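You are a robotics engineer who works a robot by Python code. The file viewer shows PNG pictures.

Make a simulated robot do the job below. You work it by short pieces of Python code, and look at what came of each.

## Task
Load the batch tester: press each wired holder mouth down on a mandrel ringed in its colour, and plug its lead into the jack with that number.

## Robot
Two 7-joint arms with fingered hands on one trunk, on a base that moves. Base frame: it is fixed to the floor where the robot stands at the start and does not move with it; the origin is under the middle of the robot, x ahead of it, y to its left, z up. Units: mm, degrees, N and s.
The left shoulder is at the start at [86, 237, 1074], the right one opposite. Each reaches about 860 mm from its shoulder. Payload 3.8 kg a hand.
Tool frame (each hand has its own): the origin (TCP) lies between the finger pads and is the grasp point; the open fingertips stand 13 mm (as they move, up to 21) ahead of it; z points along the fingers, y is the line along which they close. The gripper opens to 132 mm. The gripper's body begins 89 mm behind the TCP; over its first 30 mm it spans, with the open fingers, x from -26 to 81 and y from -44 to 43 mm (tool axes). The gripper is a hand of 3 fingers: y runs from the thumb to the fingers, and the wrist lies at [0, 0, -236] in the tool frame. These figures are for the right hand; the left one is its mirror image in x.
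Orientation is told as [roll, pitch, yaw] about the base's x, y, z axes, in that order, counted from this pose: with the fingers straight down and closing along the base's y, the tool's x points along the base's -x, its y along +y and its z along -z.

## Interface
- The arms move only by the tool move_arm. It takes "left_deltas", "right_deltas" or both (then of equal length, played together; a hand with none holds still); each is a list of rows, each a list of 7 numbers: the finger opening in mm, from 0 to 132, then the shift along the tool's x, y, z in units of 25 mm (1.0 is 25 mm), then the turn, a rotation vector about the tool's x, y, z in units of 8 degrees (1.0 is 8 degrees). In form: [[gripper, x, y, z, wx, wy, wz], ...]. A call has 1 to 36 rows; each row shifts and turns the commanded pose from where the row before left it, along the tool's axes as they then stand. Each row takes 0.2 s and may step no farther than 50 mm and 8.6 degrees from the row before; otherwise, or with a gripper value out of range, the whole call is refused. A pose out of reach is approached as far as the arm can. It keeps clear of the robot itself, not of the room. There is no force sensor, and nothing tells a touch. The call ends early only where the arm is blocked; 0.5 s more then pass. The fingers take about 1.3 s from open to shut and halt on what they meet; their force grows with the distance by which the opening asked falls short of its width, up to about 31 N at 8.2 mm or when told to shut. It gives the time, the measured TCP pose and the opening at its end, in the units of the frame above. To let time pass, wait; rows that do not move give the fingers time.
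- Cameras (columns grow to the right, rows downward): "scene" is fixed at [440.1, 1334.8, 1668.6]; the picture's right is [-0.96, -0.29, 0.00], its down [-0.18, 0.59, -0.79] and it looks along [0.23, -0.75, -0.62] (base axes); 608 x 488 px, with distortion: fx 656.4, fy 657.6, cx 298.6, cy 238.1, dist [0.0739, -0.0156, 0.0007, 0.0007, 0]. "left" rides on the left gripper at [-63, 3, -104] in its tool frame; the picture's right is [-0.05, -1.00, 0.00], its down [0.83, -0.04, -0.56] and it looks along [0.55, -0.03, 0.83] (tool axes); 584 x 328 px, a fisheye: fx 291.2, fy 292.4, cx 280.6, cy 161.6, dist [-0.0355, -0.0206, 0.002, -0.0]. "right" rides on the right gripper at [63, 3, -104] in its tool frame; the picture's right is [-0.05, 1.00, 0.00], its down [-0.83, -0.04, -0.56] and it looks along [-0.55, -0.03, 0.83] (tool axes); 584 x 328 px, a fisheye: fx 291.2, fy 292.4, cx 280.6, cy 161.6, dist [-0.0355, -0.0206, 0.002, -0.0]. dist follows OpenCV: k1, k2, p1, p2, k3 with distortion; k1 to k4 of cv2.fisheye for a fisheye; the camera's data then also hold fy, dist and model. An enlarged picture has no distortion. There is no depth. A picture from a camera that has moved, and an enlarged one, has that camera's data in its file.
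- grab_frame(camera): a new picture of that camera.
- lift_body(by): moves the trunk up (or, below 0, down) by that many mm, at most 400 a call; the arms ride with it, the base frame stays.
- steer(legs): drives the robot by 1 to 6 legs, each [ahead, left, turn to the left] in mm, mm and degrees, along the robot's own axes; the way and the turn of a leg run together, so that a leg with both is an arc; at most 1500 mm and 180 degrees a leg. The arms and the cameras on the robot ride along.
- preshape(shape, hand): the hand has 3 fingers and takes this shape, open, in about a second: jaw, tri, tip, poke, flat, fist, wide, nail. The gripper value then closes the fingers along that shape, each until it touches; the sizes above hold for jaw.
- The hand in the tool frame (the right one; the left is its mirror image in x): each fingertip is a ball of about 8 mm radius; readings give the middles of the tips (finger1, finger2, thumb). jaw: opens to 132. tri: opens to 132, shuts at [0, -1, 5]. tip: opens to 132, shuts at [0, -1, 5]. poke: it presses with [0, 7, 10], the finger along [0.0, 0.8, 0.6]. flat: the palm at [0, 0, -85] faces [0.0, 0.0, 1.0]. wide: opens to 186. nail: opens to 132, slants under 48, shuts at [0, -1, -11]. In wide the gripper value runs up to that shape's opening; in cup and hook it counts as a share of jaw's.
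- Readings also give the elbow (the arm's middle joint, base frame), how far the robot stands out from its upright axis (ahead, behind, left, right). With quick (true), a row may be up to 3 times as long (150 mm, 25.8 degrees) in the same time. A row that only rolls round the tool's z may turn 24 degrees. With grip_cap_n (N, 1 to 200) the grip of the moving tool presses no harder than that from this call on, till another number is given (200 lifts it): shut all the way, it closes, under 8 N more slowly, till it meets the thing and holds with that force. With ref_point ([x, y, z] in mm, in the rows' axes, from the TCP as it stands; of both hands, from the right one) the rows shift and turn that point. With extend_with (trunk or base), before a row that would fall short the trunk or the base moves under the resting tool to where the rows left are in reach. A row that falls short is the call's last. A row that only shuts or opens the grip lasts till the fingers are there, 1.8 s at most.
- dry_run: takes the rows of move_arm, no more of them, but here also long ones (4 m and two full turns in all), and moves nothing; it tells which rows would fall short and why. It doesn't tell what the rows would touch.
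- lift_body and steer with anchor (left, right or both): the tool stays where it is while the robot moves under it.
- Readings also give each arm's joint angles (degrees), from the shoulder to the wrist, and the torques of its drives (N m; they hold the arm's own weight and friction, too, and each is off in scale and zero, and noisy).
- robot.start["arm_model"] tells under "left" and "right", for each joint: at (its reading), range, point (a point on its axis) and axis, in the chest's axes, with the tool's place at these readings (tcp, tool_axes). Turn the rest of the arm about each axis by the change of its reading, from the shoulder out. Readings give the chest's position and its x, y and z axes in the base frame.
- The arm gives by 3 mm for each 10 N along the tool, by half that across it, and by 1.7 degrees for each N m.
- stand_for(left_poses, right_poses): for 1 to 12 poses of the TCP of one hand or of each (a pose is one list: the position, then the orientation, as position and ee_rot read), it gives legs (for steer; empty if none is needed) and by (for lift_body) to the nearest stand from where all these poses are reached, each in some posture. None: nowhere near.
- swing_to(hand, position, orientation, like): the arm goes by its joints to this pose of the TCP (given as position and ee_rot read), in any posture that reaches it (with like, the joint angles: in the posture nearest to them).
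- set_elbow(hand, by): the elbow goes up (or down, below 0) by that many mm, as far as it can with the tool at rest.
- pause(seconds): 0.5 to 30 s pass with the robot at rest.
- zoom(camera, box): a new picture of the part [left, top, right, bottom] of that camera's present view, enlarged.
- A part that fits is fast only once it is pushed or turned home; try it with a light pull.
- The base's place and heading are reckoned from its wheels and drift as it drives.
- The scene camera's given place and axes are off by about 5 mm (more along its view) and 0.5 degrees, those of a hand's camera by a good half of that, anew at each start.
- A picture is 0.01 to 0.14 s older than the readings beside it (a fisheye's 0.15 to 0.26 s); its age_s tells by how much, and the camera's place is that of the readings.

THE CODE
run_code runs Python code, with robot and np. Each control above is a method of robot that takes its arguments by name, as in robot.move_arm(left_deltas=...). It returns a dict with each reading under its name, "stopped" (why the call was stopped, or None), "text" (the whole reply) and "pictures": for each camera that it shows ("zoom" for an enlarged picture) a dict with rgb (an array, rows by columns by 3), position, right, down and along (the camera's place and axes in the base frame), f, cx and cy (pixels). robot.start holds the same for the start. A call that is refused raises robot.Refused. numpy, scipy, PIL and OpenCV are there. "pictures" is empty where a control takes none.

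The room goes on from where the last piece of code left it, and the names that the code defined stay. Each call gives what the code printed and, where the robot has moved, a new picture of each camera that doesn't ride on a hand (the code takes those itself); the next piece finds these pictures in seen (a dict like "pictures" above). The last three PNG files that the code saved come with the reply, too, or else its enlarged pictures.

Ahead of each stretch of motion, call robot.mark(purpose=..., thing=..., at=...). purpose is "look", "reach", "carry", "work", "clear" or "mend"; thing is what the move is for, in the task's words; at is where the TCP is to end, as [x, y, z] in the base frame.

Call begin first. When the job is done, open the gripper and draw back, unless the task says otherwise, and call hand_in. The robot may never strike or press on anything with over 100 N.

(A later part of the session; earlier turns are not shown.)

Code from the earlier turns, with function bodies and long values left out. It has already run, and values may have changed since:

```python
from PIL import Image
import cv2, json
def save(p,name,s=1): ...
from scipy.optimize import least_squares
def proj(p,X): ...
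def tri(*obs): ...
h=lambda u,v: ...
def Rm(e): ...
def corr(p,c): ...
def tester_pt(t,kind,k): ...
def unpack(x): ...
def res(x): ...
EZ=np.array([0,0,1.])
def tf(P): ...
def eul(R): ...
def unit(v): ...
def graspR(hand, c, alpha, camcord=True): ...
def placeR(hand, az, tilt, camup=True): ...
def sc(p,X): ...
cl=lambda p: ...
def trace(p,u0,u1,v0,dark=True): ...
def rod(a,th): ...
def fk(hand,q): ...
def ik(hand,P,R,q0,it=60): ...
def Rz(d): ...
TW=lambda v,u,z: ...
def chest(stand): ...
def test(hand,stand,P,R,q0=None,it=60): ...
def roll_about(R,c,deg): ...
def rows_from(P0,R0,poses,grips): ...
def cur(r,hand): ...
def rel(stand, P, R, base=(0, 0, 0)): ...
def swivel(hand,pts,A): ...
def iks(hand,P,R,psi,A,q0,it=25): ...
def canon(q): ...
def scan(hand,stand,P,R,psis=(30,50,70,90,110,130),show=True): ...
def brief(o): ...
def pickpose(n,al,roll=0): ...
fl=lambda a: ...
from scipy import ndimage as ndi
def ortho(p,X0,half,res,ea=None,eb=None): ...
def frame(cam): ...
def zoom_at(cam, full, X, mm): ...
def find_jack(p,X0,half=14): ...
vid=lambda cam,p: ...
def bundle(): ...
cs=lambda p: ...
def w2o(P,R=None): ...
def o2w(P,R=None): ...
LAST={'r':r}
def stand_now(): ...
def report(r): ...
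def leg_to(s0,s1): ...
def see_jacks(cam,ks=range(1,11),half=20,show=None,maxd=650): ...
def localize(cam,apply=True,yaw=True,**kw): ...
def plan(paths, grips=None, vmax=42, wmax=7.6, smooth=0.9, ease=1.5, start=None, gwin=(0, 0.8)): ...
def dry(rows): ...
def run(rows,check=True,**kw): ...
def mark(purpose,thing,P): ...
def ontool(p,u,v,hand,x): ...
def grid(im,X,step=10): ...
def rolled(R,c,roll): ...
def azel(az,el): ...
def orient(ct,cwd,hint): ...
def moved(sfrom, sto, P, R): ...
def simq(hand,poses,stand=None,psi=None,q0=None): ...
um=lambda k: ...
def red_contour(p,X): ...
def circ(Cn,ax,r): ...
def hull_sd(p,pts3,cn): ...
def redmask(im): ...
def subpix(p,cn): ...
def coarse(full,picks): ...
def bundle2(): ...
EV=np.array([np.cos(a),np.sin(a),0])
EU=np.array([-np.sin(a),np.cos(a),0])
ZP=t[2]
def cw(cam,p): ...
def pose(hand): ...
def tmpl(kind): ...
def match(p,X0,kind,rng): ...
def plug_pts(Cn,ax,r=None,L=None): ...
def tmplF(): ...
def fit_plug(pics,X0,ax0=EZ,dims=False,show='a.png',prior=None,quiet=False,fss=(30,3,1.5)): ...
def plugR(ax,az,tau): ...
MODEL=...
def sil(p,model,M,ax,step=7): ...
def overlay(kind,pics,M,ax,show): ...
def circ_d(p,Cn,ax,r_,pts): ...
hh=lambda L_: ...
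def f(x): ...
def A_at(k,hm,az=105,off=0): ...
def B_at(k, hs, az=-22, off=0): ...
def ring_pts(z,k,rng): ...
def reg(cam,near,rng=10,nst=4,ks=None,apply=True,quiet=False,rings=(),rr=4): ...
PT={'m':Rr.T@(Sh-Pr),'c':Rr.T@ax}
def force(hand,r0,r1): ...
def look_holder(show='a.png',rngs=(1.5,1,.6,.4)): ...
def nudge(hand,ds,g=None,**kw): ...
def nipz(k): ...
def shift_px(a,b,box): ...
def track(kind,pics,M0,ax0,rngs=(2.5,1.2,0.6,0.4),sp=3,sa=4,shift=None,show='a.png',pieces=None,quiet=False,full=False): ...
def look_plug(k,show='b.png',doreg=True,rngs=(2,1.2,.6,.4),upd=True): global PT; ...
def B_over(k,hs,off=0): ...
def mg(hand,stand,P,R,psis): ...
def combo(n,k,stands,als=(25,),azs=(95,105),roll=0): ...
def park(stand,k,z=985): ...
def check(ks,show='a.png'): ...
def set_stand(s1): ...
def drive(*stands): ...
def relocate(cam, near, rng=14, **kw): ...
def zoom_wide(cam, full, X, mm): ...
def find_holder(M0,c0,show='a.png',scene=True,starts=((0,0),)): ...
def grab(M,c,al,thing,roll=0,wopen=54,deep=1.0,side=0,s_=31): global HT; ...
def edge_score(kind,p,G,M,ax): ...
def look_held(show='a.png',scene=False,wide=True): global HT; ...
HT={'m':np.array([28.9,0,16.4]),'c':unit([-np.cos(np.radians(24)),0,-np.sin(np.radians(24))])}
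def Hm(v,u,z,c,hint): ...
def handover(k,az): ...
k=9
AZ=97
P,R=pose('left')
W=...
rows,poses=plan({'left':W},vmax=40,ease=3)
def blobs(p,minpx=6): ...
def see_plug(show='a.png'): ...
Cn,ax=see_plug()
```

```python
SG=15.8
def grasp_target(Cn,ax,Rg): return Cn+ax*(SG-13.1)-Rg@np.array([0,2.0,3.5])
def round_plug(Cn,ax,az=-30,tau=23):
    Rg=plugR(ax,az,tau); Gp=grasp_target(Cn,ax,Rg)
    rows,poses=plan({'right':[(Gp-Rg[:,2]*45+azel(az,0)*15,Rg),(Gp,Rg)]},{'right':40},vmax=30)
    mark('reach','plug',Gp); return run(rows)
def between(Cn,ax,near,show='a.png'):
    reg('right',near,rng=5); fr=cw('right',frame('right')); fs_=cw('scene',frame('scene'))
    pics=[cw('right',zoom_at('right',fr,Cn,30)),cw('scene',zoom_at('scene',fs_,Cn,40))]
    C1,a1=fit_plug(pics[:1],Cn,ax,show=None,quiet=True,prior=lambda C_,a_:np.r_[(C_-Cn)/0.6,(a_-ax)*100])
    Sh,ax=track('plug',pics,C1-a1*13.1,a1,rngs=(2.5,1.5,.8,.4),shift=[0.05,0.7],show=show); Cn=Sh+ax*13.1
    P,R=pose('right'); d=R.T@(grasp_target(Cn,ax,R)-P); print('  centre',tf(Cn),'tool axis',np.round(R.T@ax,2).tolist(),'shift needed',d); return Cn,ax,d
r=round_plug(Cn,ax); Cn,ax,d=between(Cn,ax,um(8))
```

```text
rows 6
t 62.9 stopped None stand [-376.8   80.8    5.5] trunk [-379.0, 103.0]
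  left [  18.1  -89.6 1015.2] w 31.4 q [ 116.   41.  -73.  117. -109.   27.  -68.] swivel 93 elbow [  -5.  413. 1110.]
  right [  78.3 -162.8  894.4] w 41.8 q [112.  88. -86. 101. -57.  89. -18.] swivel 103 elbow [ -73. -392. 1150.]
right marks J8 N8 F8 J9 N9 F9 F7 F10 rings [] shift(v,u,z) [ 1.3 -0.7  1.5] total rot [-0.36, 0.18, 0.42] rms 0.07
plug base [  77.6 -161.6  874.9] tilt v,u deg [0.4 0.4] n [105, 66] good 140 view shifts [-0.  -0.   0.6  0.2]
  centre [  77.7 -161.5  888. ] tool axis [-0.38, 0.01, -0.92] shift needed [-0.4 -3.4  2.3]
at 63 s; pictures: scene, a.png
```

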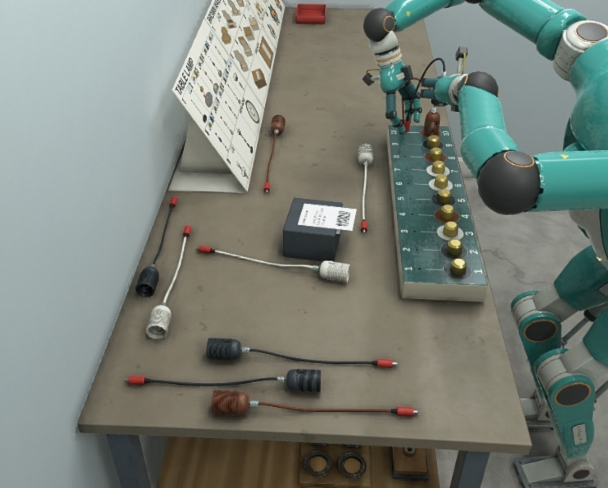

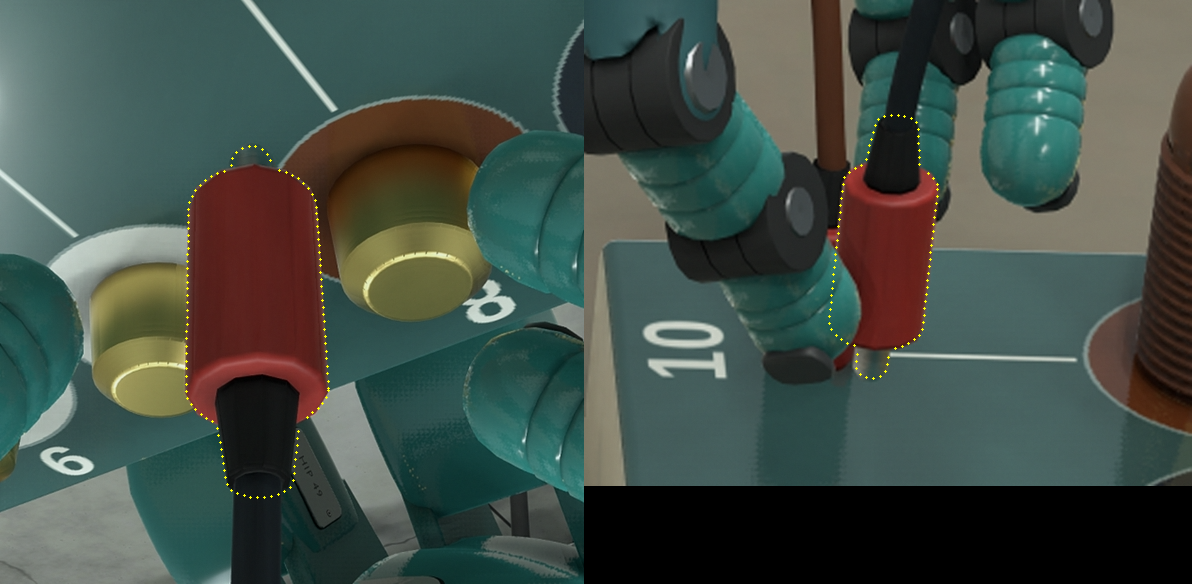

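```python
def pinch(d):
    rows={'right':[[29.]+fl(d/25)+[0,0,0],[19.,0,0,0,0,0,0],[12.,0,0,0,0,0,0],[0.,0,0,0,0,0,0]]}
    r=run(rows,check=False,grip_cap_n=20); print(r['right_fingertips']); return r
def held_plug(near,show='b.png'):
    global PT
    reg('right',near,rng=5,quiet=True); P,R=pose('right'); m0=np.array([3.5,2.0,19.5]); X=P+R@np.array([1,2,9.]); fr=cw('right',frame('right')); fs_=cw('scene',frame('scene'))
    pics=[cw('right',zoom_at('right',fr,X,27)),cw('scene',zoom_at('scene',fs_,X,36))]; G=[ndi.gaussian_filter(np.sqrt(p['rgb'].astype(float)+4),(1.5,1.5,0)) for p in pics]; RM=[redmask(p['rgb']) for p in pics]
    ax0=R@unit([-.28,.05,-.95]); C1,a1=fit_plug(pics[:1],X,ax0,show=None,quiet=True,prior=lambda C_,a_:np.r_[(R.T@(C_-X))/[.5,1,1],(a_-ax0)*20])
    res_=[track('plug',pics,C1+R@np.array(o_)-a1*13.1,a1,rngs=(2,1.2,.7,.4),shift=[0.05,0.7],show=None,quiet=True,full=True) for o_ in ((0,0,0),(-1,0,1.5),(1,0,-1.5))]
    best=max(res_,key=lambda x:x[2]); Sh,ax=track('plug',pics,best[0],best[1],rngs=(1,.6,.4),shift=[0.05,0.7],show=show)
    PT={'m':R.T@(Sh-P),'c':R.T@ax}; print('  in tool',PT['m'],np.round(PT['c'],3).tolist(),[x[2] for x in res_],'tips above shoulder',(np.array(LAST['r']['right_fingertips'])-PT['m'])@PT['c'])
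r=pinch(d); held_plug(um(8)); reg('left',um(7),rng=8,rings=(7,6)); M,c=look_held(wide=False,scene=1.0)
```

```text
rows 4
t 65.2 stopped None stand [-376.8   80.8    5.5] trunk [-379.0, 103.0]
  left [  18.1  -89.6 1015.1] w 31.4 q [ 116.   41.  -73.  117. -109.   27.  -68.] swivel 93 elbow [  -5.  413. 1110.]
  right [  79.4 -160.9  894.2] w 9.5 q [112.  87. -86. 101. -57.  89. -18.] swivel 103 elbow [ -73. -389. 1151.]
[[12.1, 8.4, 2.9], [-12.4, 10.3, 4.0], [0.4, -8.2, 0.7]]
plug base [  36.3 -145.7  866.4] tilt v,u deg [ 35.8 -21.2] n [34, 18] good 29 view shifts [ 0.   0.  -0.1  0.4]
  in tool [-30.1   8.3  40.5] [0.404, 0.024, -0.915] [29, 24, 12] tips above shoulder [51.4 40.6 48.3]
left marks J7 N7 F7 J6 N6 F6 J8 rings [(7, 37, 0.17), (6, 24, 0.12)] shift(v,u,z) [-3.  -4.  -0.7] total rot [-0.07, -0.34, 0.75] rms 0.1
holder base [ 17.4 -96.1 982. ] tilt v,u deg [-0.   0.4] n [120, 39] good 97 view shifts [-0.   0.   0.3 -0.3]
  in tool [28.7 -1.6 15.8] [-0.902, 0.095, -0.421] [1.78, 1.78, 1.79, 1.78, 1.79, 1.79, 1.79]
at 66 s; pictures: scene, b.png, a.png
```

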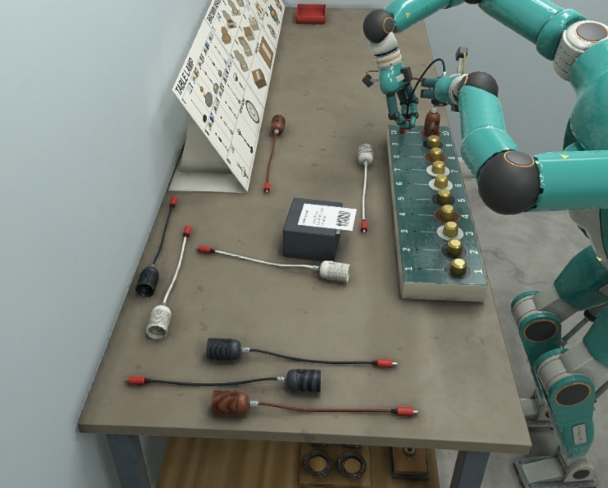

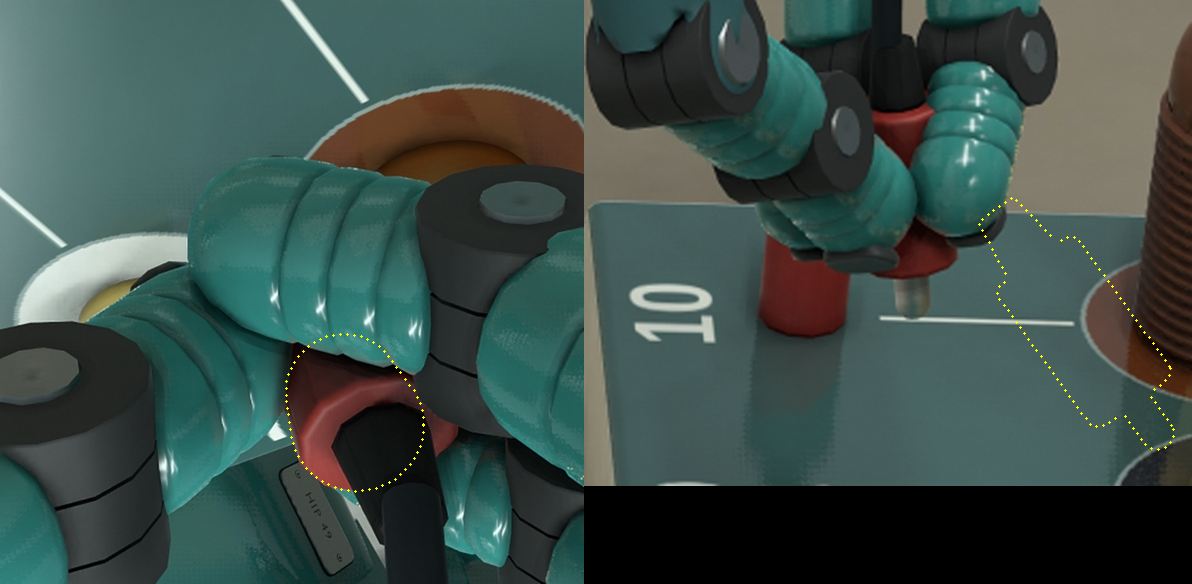

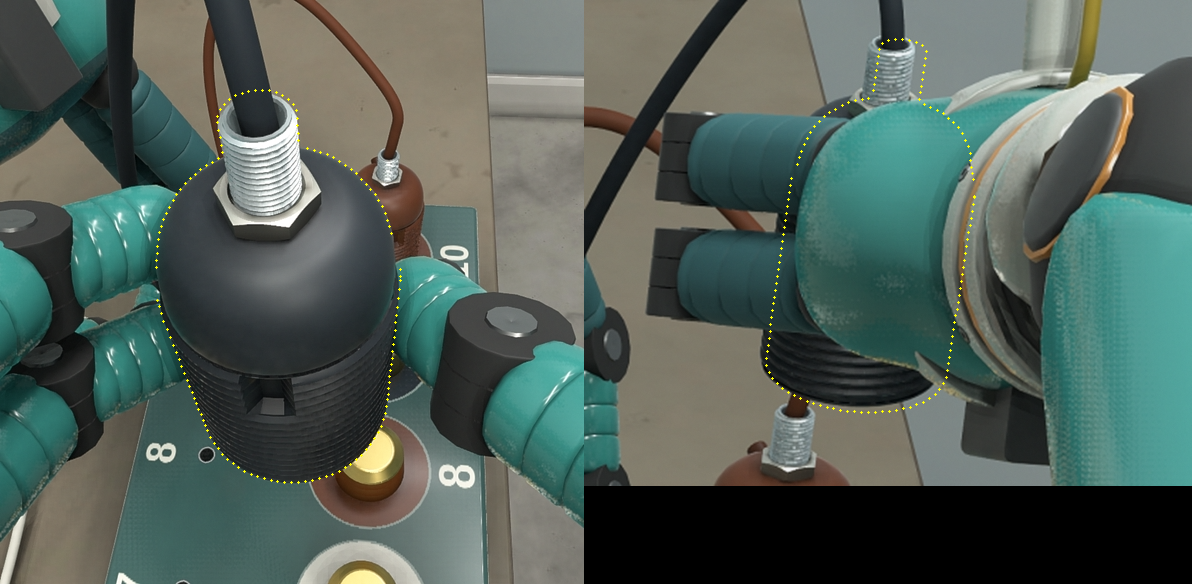

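```python
P,R=pose('right'); X=P+R@np.array([1,2,9.]); fr=cw('right',frame('right')); fs_=cw('scene',frame('scene'))
pics=[cw('right',zoom_at('right',fr,X,27)),cw('scene',zoom_at('scene',fs_,X,36))]
def plug_from(pts,P,R):
    # pts: (view, s along the axis, u, v)
    def f(x):
        Sh=P+R@x[:3]; ax=R@unit([x[3],x[4],-1]); return np.concatenate([proj(pics[i],Sh+ax*s_)-[u,v] for i,s_,u,v in pts]+[((x[:3]+unit([x[3],x[4],-1])*(x[2]-3))[:2]-[0,4.5])*2])
    so=least_squares(f,[0,4,15,0,0]); print(so.fun); return P+R@so.x[:3],R@unit([so.x[3],so.x[4],-1])
Sh,ax=plug_from([(1,-8.0,913-584,312),(1,26.2,898-584,112),(1,36.2,892-584,42),(0,36.2,408,495),(0,26.2,375,425)],P,R)
Sh,ax=track('plug',pics,Sh,ax,rngs=(1.5,1,.6,.4),shift=[0.05,0.7],show='b.png')
PT={'m':R.T@(Sh-P),'c':R.T@ax}; print(PT['m'],np.round(PT['c'],3).tolist(),'tips above shoulder',(np.array(LAST['r']['right_fingertips'])-PT['m'])@PT['c'])
```

```text
[  1.5  13.8  -9.2   0.6 -10.8   7.5   0.1  10.8   8.9   1.4  -0.1   7.5]
plug base [  71.2 -162.5  877.6] tilt v,u deg [ 10.8 -14.1] n [38, 34] good 42 view shifts [-0.  -0.   0.6 -1.1]
[ 1.1  5.8 15.2] [-0.103, 0.138, -0.985] tips above shoulder [11.4 13.1 12.5]
at 66 s; pictures: b.png
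```

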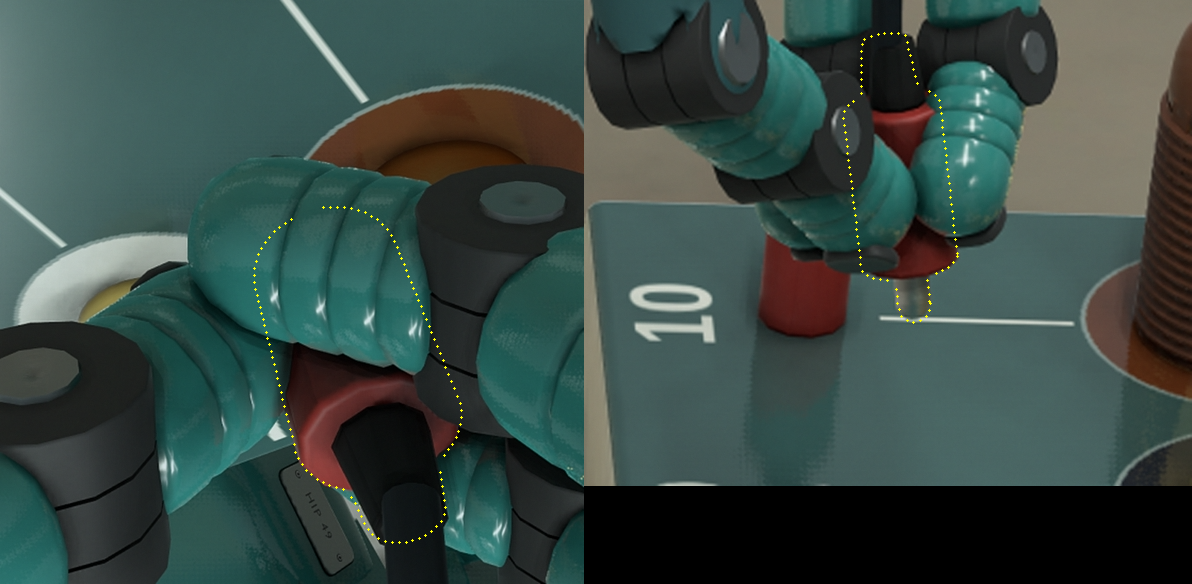

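```python
save(pics[0],'a.png',2); save(pics[1],'b.png',2); save(frame('right'),'c.png',2)
```

```text
at 66 s; pictures: a.png, b.png, c.png
```

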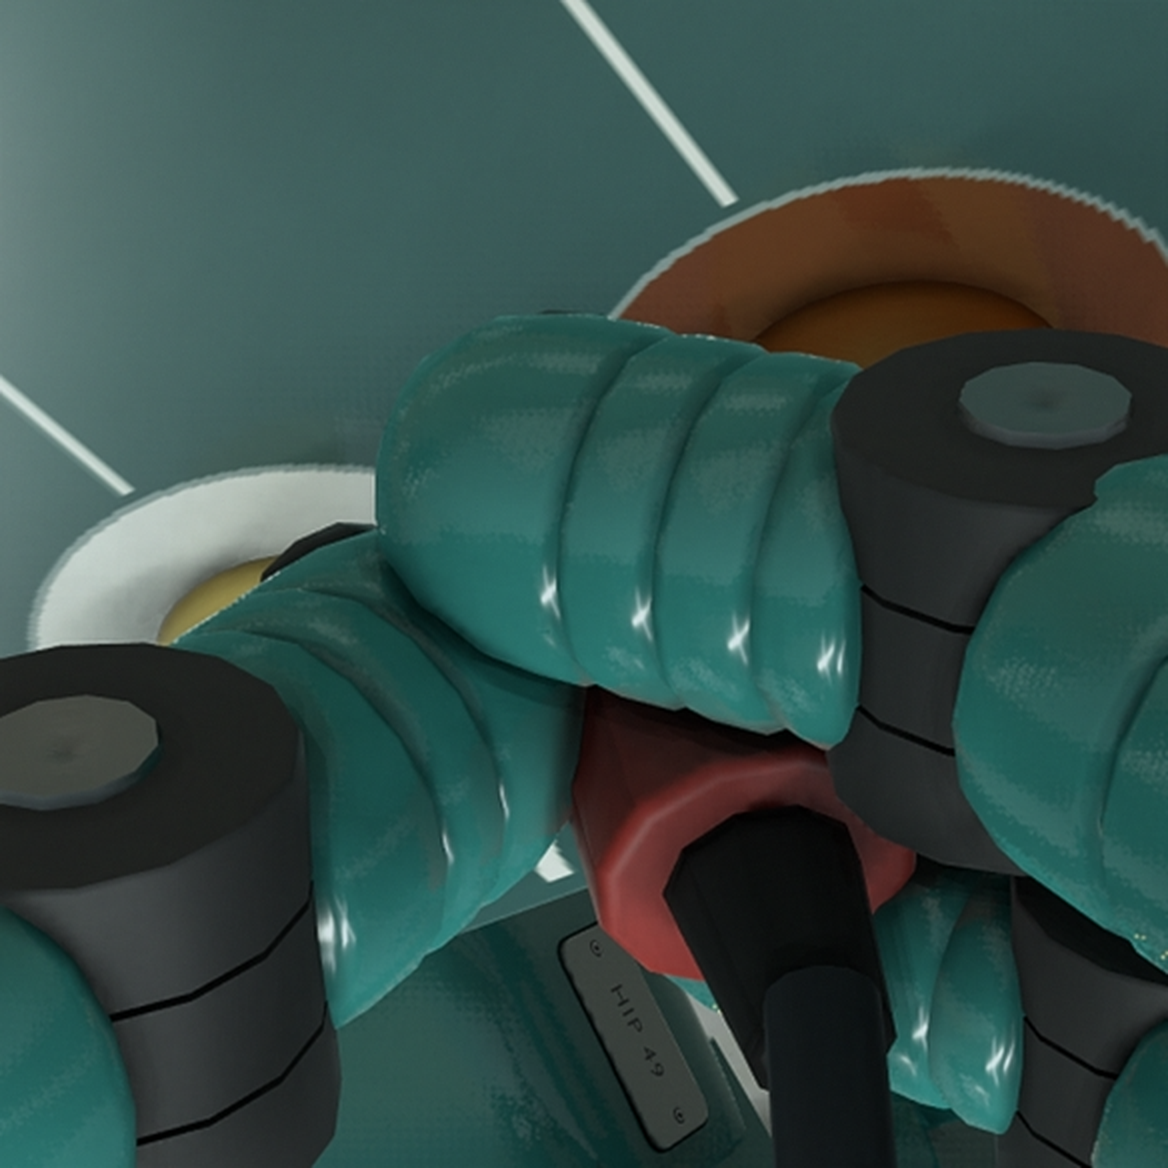

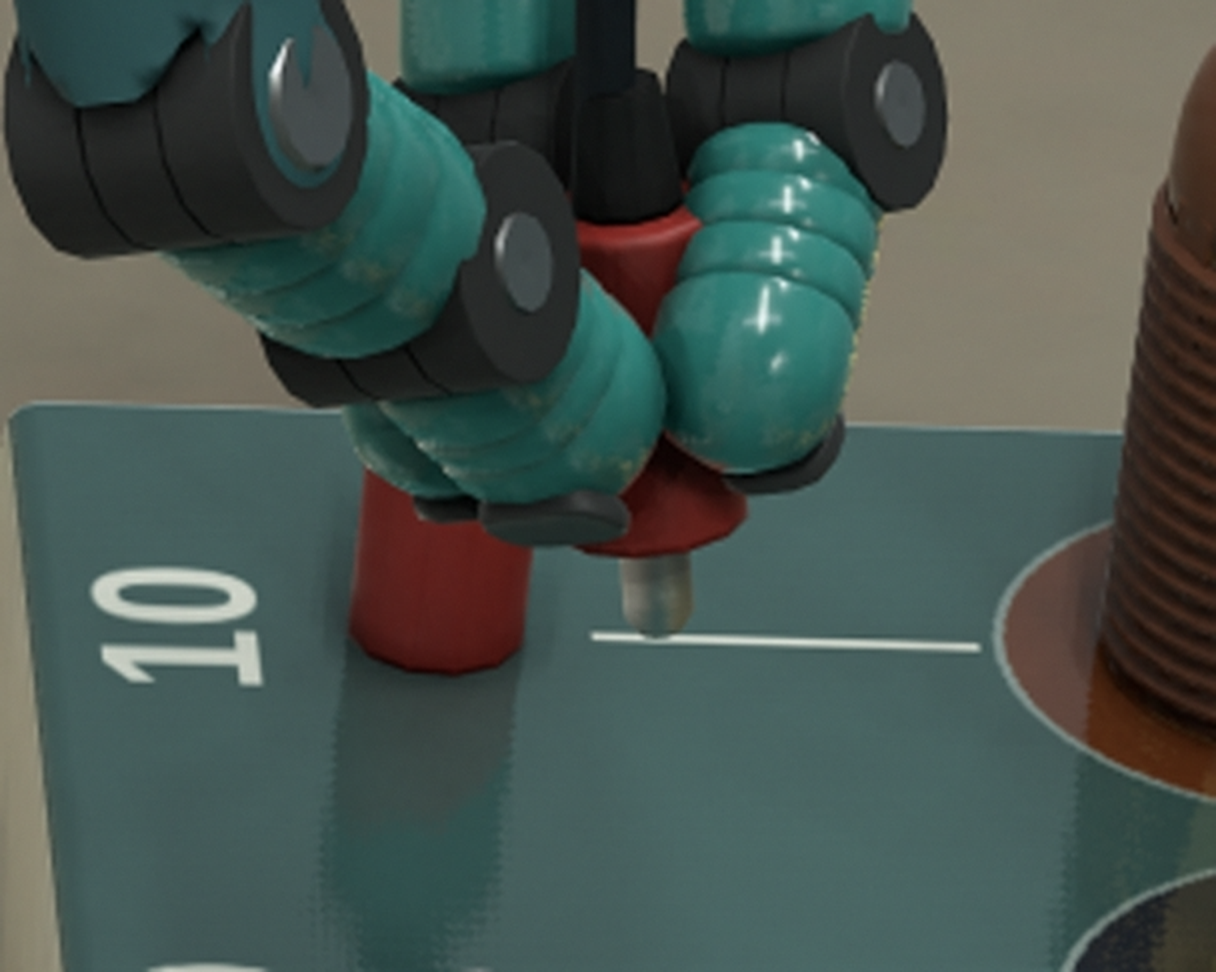

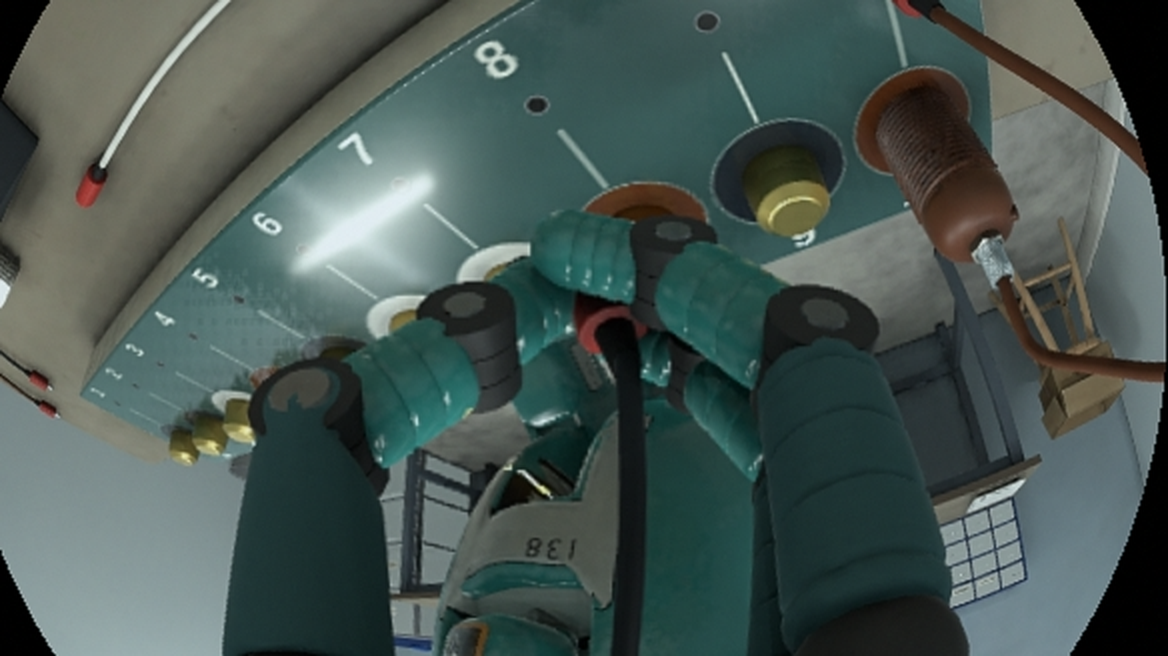

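```python
g=robot.grab_frame(camera='right'); print([k_ for k_ in g])
r=robot.pause(seconds=0.5); report(r); print(r['right_fingertips'])
P,R=pose('right'); fr=cw('right',frame('right')); pics=[cw('right',zoom_at('right',fr,X,27)),cw('scene',zoom_at('scene',fs_,X,36))]
T=np.array(r['right_fingertips'])@R.T+P; ims=[]
for p in pics:
    im=p['rgb'].copy()
    for Tc in T:
        d=unit(Tc-p['position']); 
        for u,v in proj(p,circ(Tc,d,8.3))[::3]: cv2.circle(im,(int(round(u)),int(round(v))),1,(255,255,0),-1)
    ims.append(np.pad(im,((0,584-im.shape[0]),(0,0),(0,0))))
Image.fromarray(np.hstack(ims)).save('a.png')
```

```text
['stopped', 'text', 'taken', 'pictures']
t 66.6 stopped None stand [-376.8   80.8    5.5] trunk [-379.0, 103.0]
  left [  15.7  -93.9 1014.6] w 31.4 q [ 116.   41.  -73.  117. -109.   27.  -68.] swivel 93 elbow [  -5.  413. 1110.]
  right [  78.4 -159.5  892. ] w 2.2 q [112.  87. -86. 101. -57.  89. -18.] swivel 103 elbow [ -73. -389. 1151.]
[[12.4, 1.4, 1.6], [-11.8, 5.6, 2.9], [0.1, -2.7, 1.5]]
at 67 s; pictures: scene, a.png
```

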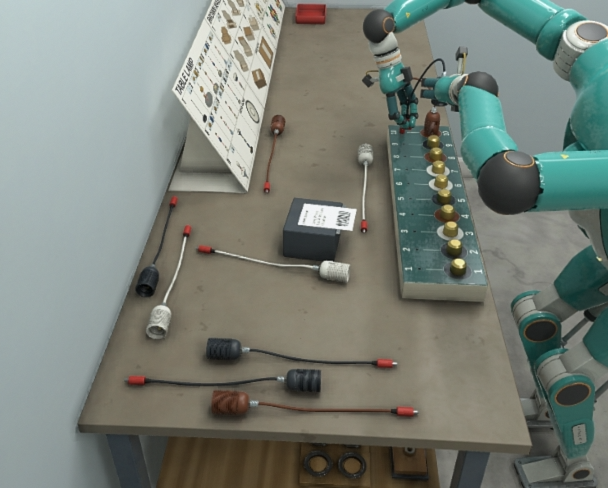

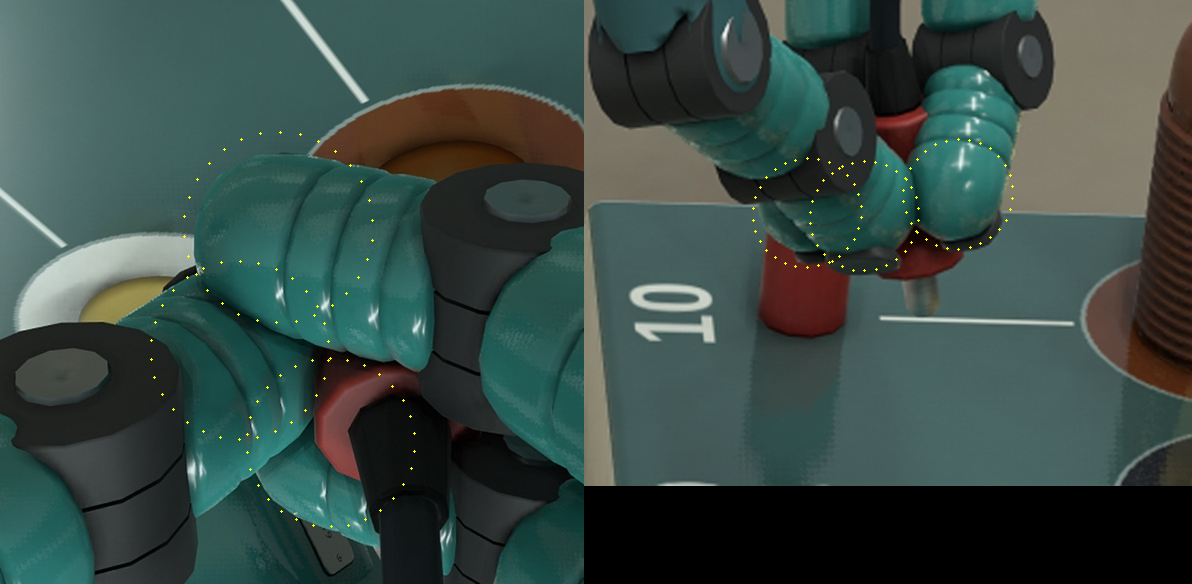

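```python
mark('mend','plug',pose('right')[0])
r=run({'right':[[40.,0,0,0,0,0,0]]},check=False); print(r['right_fingertips'])
P,R=pose('right'); fr=cw('right',frame('right')); save(fr,'a.png',2); save(zoom_at('scene',fs_,X,50),'b.png',1.5)
```

```text
rows 1
t 67.9 stopped None stand [-376.8   80.8    5.5] trunk [-379.0, 103.0]
  left [  15.7  -93.9 1014.5] w 31.4 q [ 116.   41.  -73.  116. -109.   27.  -68.] swivel 93 elbow [  -5.  413. 1110.]
  right [  78.3 -159.6  892. ] w 49.0 q [112.  87. -86. 101. -57.  89. -18.] swivel 103 elbow [ -73. -389. 1151.]
[[12.2, 34.2, 5.2], [-12.7, 37.9, 4.9], [-0.2, -29.5, 3.8]]
at 69 s; pictures: scene, a.png, b.png
```

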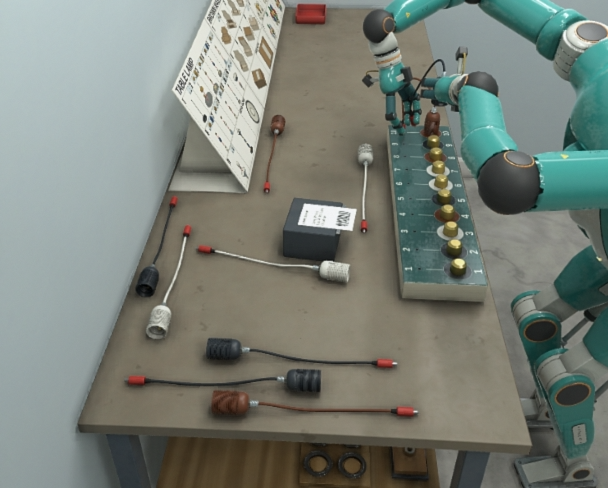

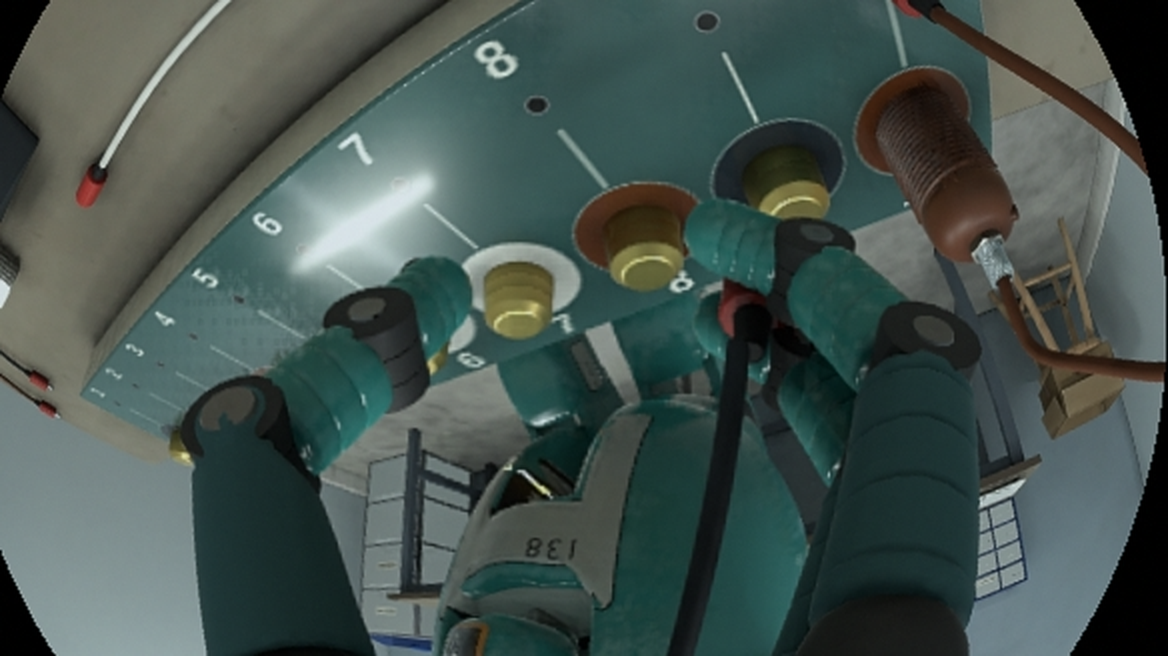

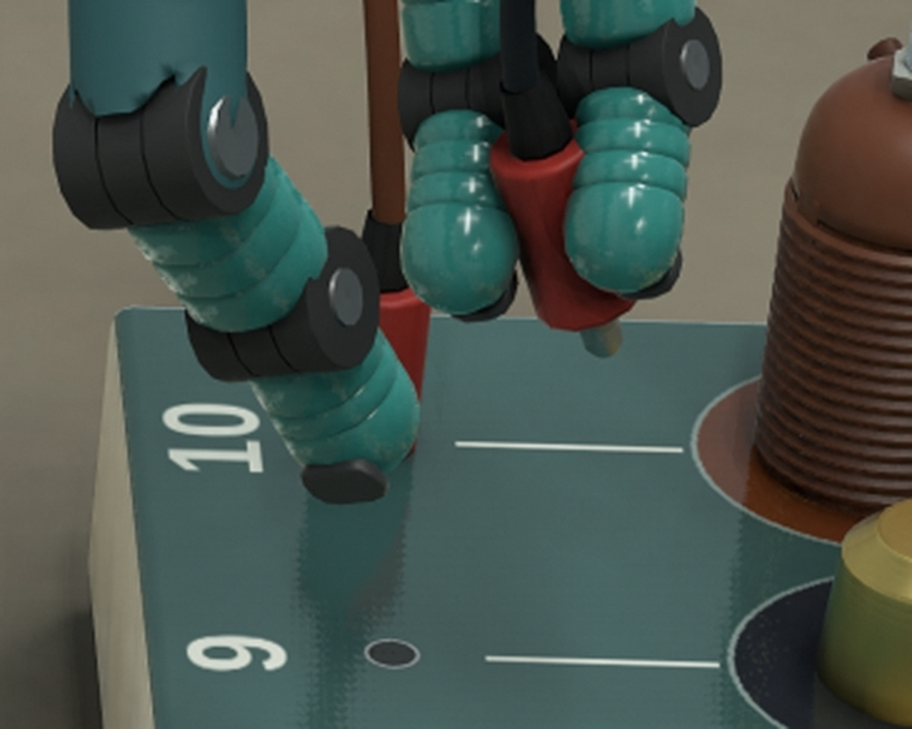

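```python
reg('right',um(8),rng=5); P,R=pose('right'); X=P+R@np.array([0,36,2.]); fr=cw('right',frame('right'))
pics=[cw('right',zoom_at('right',fr,X,27)),cw('scene',zoom_at('scene',fs_,X,36))]
save(pics[0],'a.png',2); save(pics[1],'b.png',2); save(frame('left'),'c.png',2)
```

```text
right marks J8 N8 F8 J9 N9 F9 F7 F10 rings [] shift(v,u,z) [ 0.1  0.  -0.1] total rot [-0.29, 0.18, 0.39] rms 0.06
at 69 s; pictures: a.png, b.png, c.png
```

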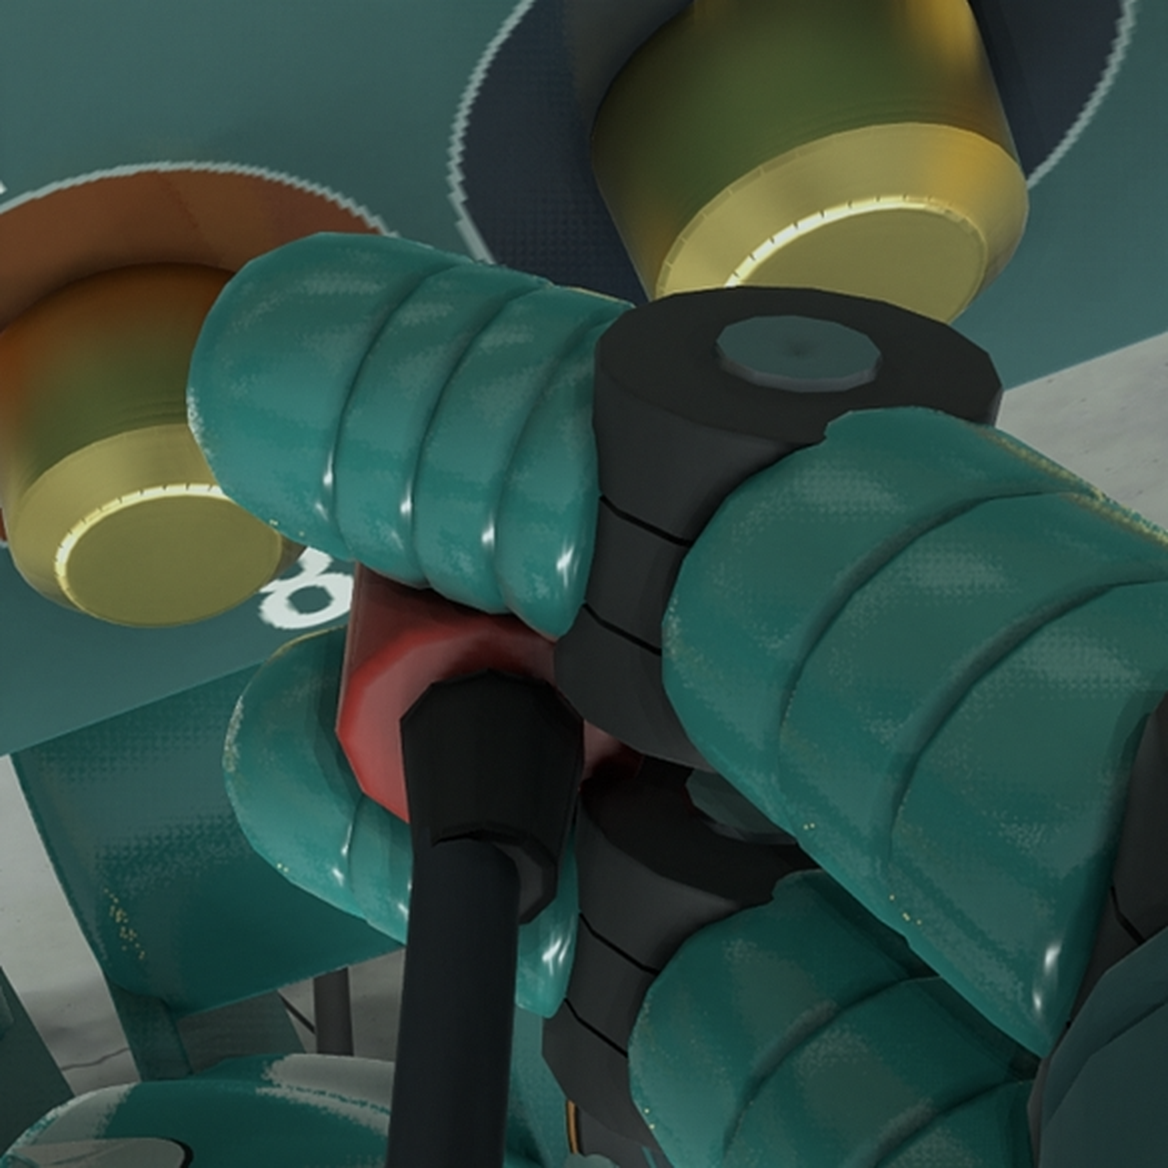

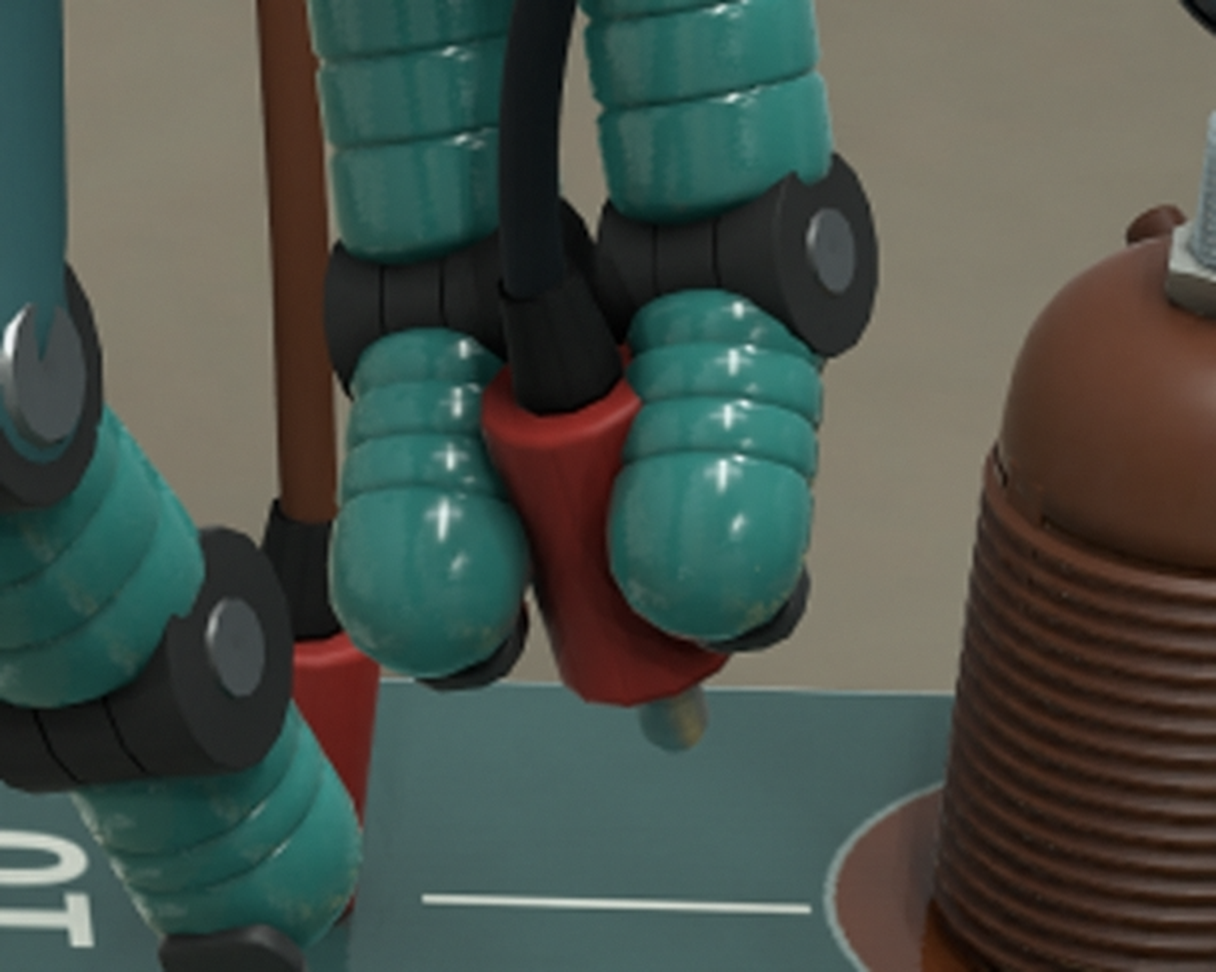

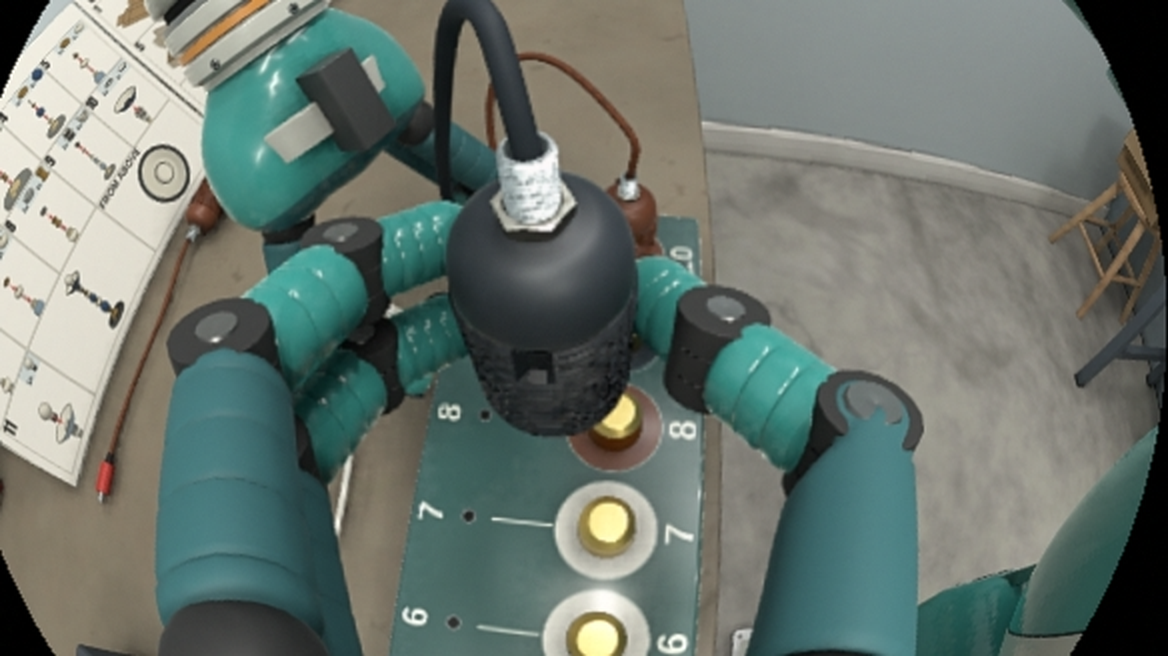

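```python
def manual_plug(pics,pts,sils,Sh0,ax0,show='b.png'):
    e1=unit(np.cross(ax0,[0.3,0.9,0.2])); e2=np.cross(ax0,e1); un=lambda x:(Sh0+x[:3],unit(ax0+e1*x[3]/30+e2*x[4]/30))
    def f(x):
        Sh,ax=un(x); sh=[np.zeros(2),x[5:7]]; r_=[(proj(pics[i],Sh+ax*s_)+sh[i]-h(u,v))*w for i,s_,u,v,w in pts]
        for i,pc,L_ in sils: r_.append(hull_sd(pics[i],np.vstack([circ(Sh+ax*s_,ax,rr) for s_,rr in MODEL['plug'][pc]]),hh(L_)-sh[i]))
        return np.concatenate(r_+[x[5:7]/2.5])
    so=least_squares(f,np.zeros(7)+0.01,diff_step=None); Sh,ax=un(so.x); print('res',so.fun,'shift',so.x[5:]); overlay('plug',pics,Sh,ax,show); return Sh,ax
Sh,ax=manual_plug(pics,[(1,-6.2,674,716,1),(1,36.2,540,275,.4),(1,26.2,566,378,.4),(0,36.2,488,872,.3),(0,26.2,492,745,.3)],
   [(1,0,[(483,420),(520,560),(560,680),(590,700),(630,705),(690,688),(728,660)]),(0,0,[(358,567),(337,725),(357,778),(408,820)]),(0,1,[(402,720),(413,830),(583,730),(560,890),(525,922)]),(1,1,[(500,295),(512,380),(620,365),(590,275)])],P+R@np.array([0,42,15.]),R@unit([0,-.3,-1]))
PT={'m':R.T@(Sh-P),'c':R.T@ax}; T=np.array(LAST['r']['right_fingertips']); print(PT['m'],np.round(PT['c'],3).tolist(),'tips above shoulder',(T-PT['m'])@PT['c'])
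for Tc in T[:2]: d=Tc-PT['m']; print('tip offset from the axis',d-PT['c']*(d@PT['c']))
```

```text
res [-1.  -0.4 -0.1  1.   1.   1.2 -0.   1.1  0.  -1.  -1.   1.9  0.6 -0.5 -0.5 -0.4  0.5 -1.7  1.   0.3  0.3 -1.9 -2.9 -3.5 -0.8 -1.3 -0.8 -0.9 -4.2  2.  -1.7 -1.1] shift [-4.3 -2.7]
[ 1.6 38.4 17.5] [-0.126, -0.229, -0.965] tips above shoulder [11.5 14.1 29.1]
tip offset from the axis [12.1 -1.6 -1.2]
tip offset from the axis [-12.5   2.7   1. ]
at 69 s; pictures: b.png
```

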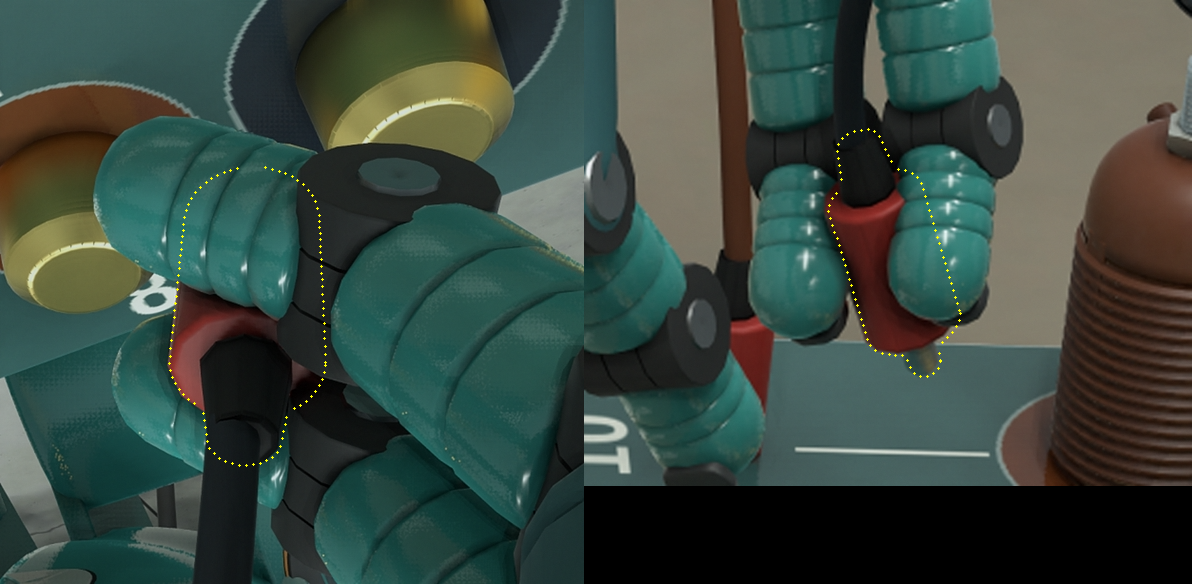

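```python
def to_hover(k,azA,azB=-22,thing='holder',hA=32,hB=19):
    W={'left':[A_at(k,80,azA,off=EU*18),A_at(k,hA,azA)],'right':[B_at(k,42,azB,off=EU*12+EV*6),B_at(k,hB,azB)]}
    rows,poses=plan(W,vmax=28); print(simq('left',poses['left'])[-1],simq('right',poses['right'])[-1])
    mark('carry',thing,W['left'][-1][0]); return run(rows)
k=9; r=to_hover(k,97,-20,'black holder')
if r: save(frame('right'),'b.png',2); save(zoom_at('scene',fs_,TW(40,um(k),ZP+50),110),'c.png',2)
```

```text
[ 110.   18.  -87.  101. -149.   24.  -41.    1.    8.  296. 1032.] [  92.   99.  -69.  117.  -70.   70.  -26.    1. -128. -432. 1137.]
rows 9
t 71.1 stopped None stand [-376.8   80.8    5.5] trunk [-379.0, 103.0]
  left [  -3.5 -208.8  872.9] w 31.6 q [ 101.   16.  -78.   98. -136.   28.  -63.] swivel 81 elbow [ -6. 296. 989.]
  right [  87.2 -178.8  854.3] w 41.5 q [104.  99. -84. 115. -68.  67. -29.] swivel 106 elbow [-131. -424. 1152.]
at 72 s; pictures: scene, b.png, c.png
```

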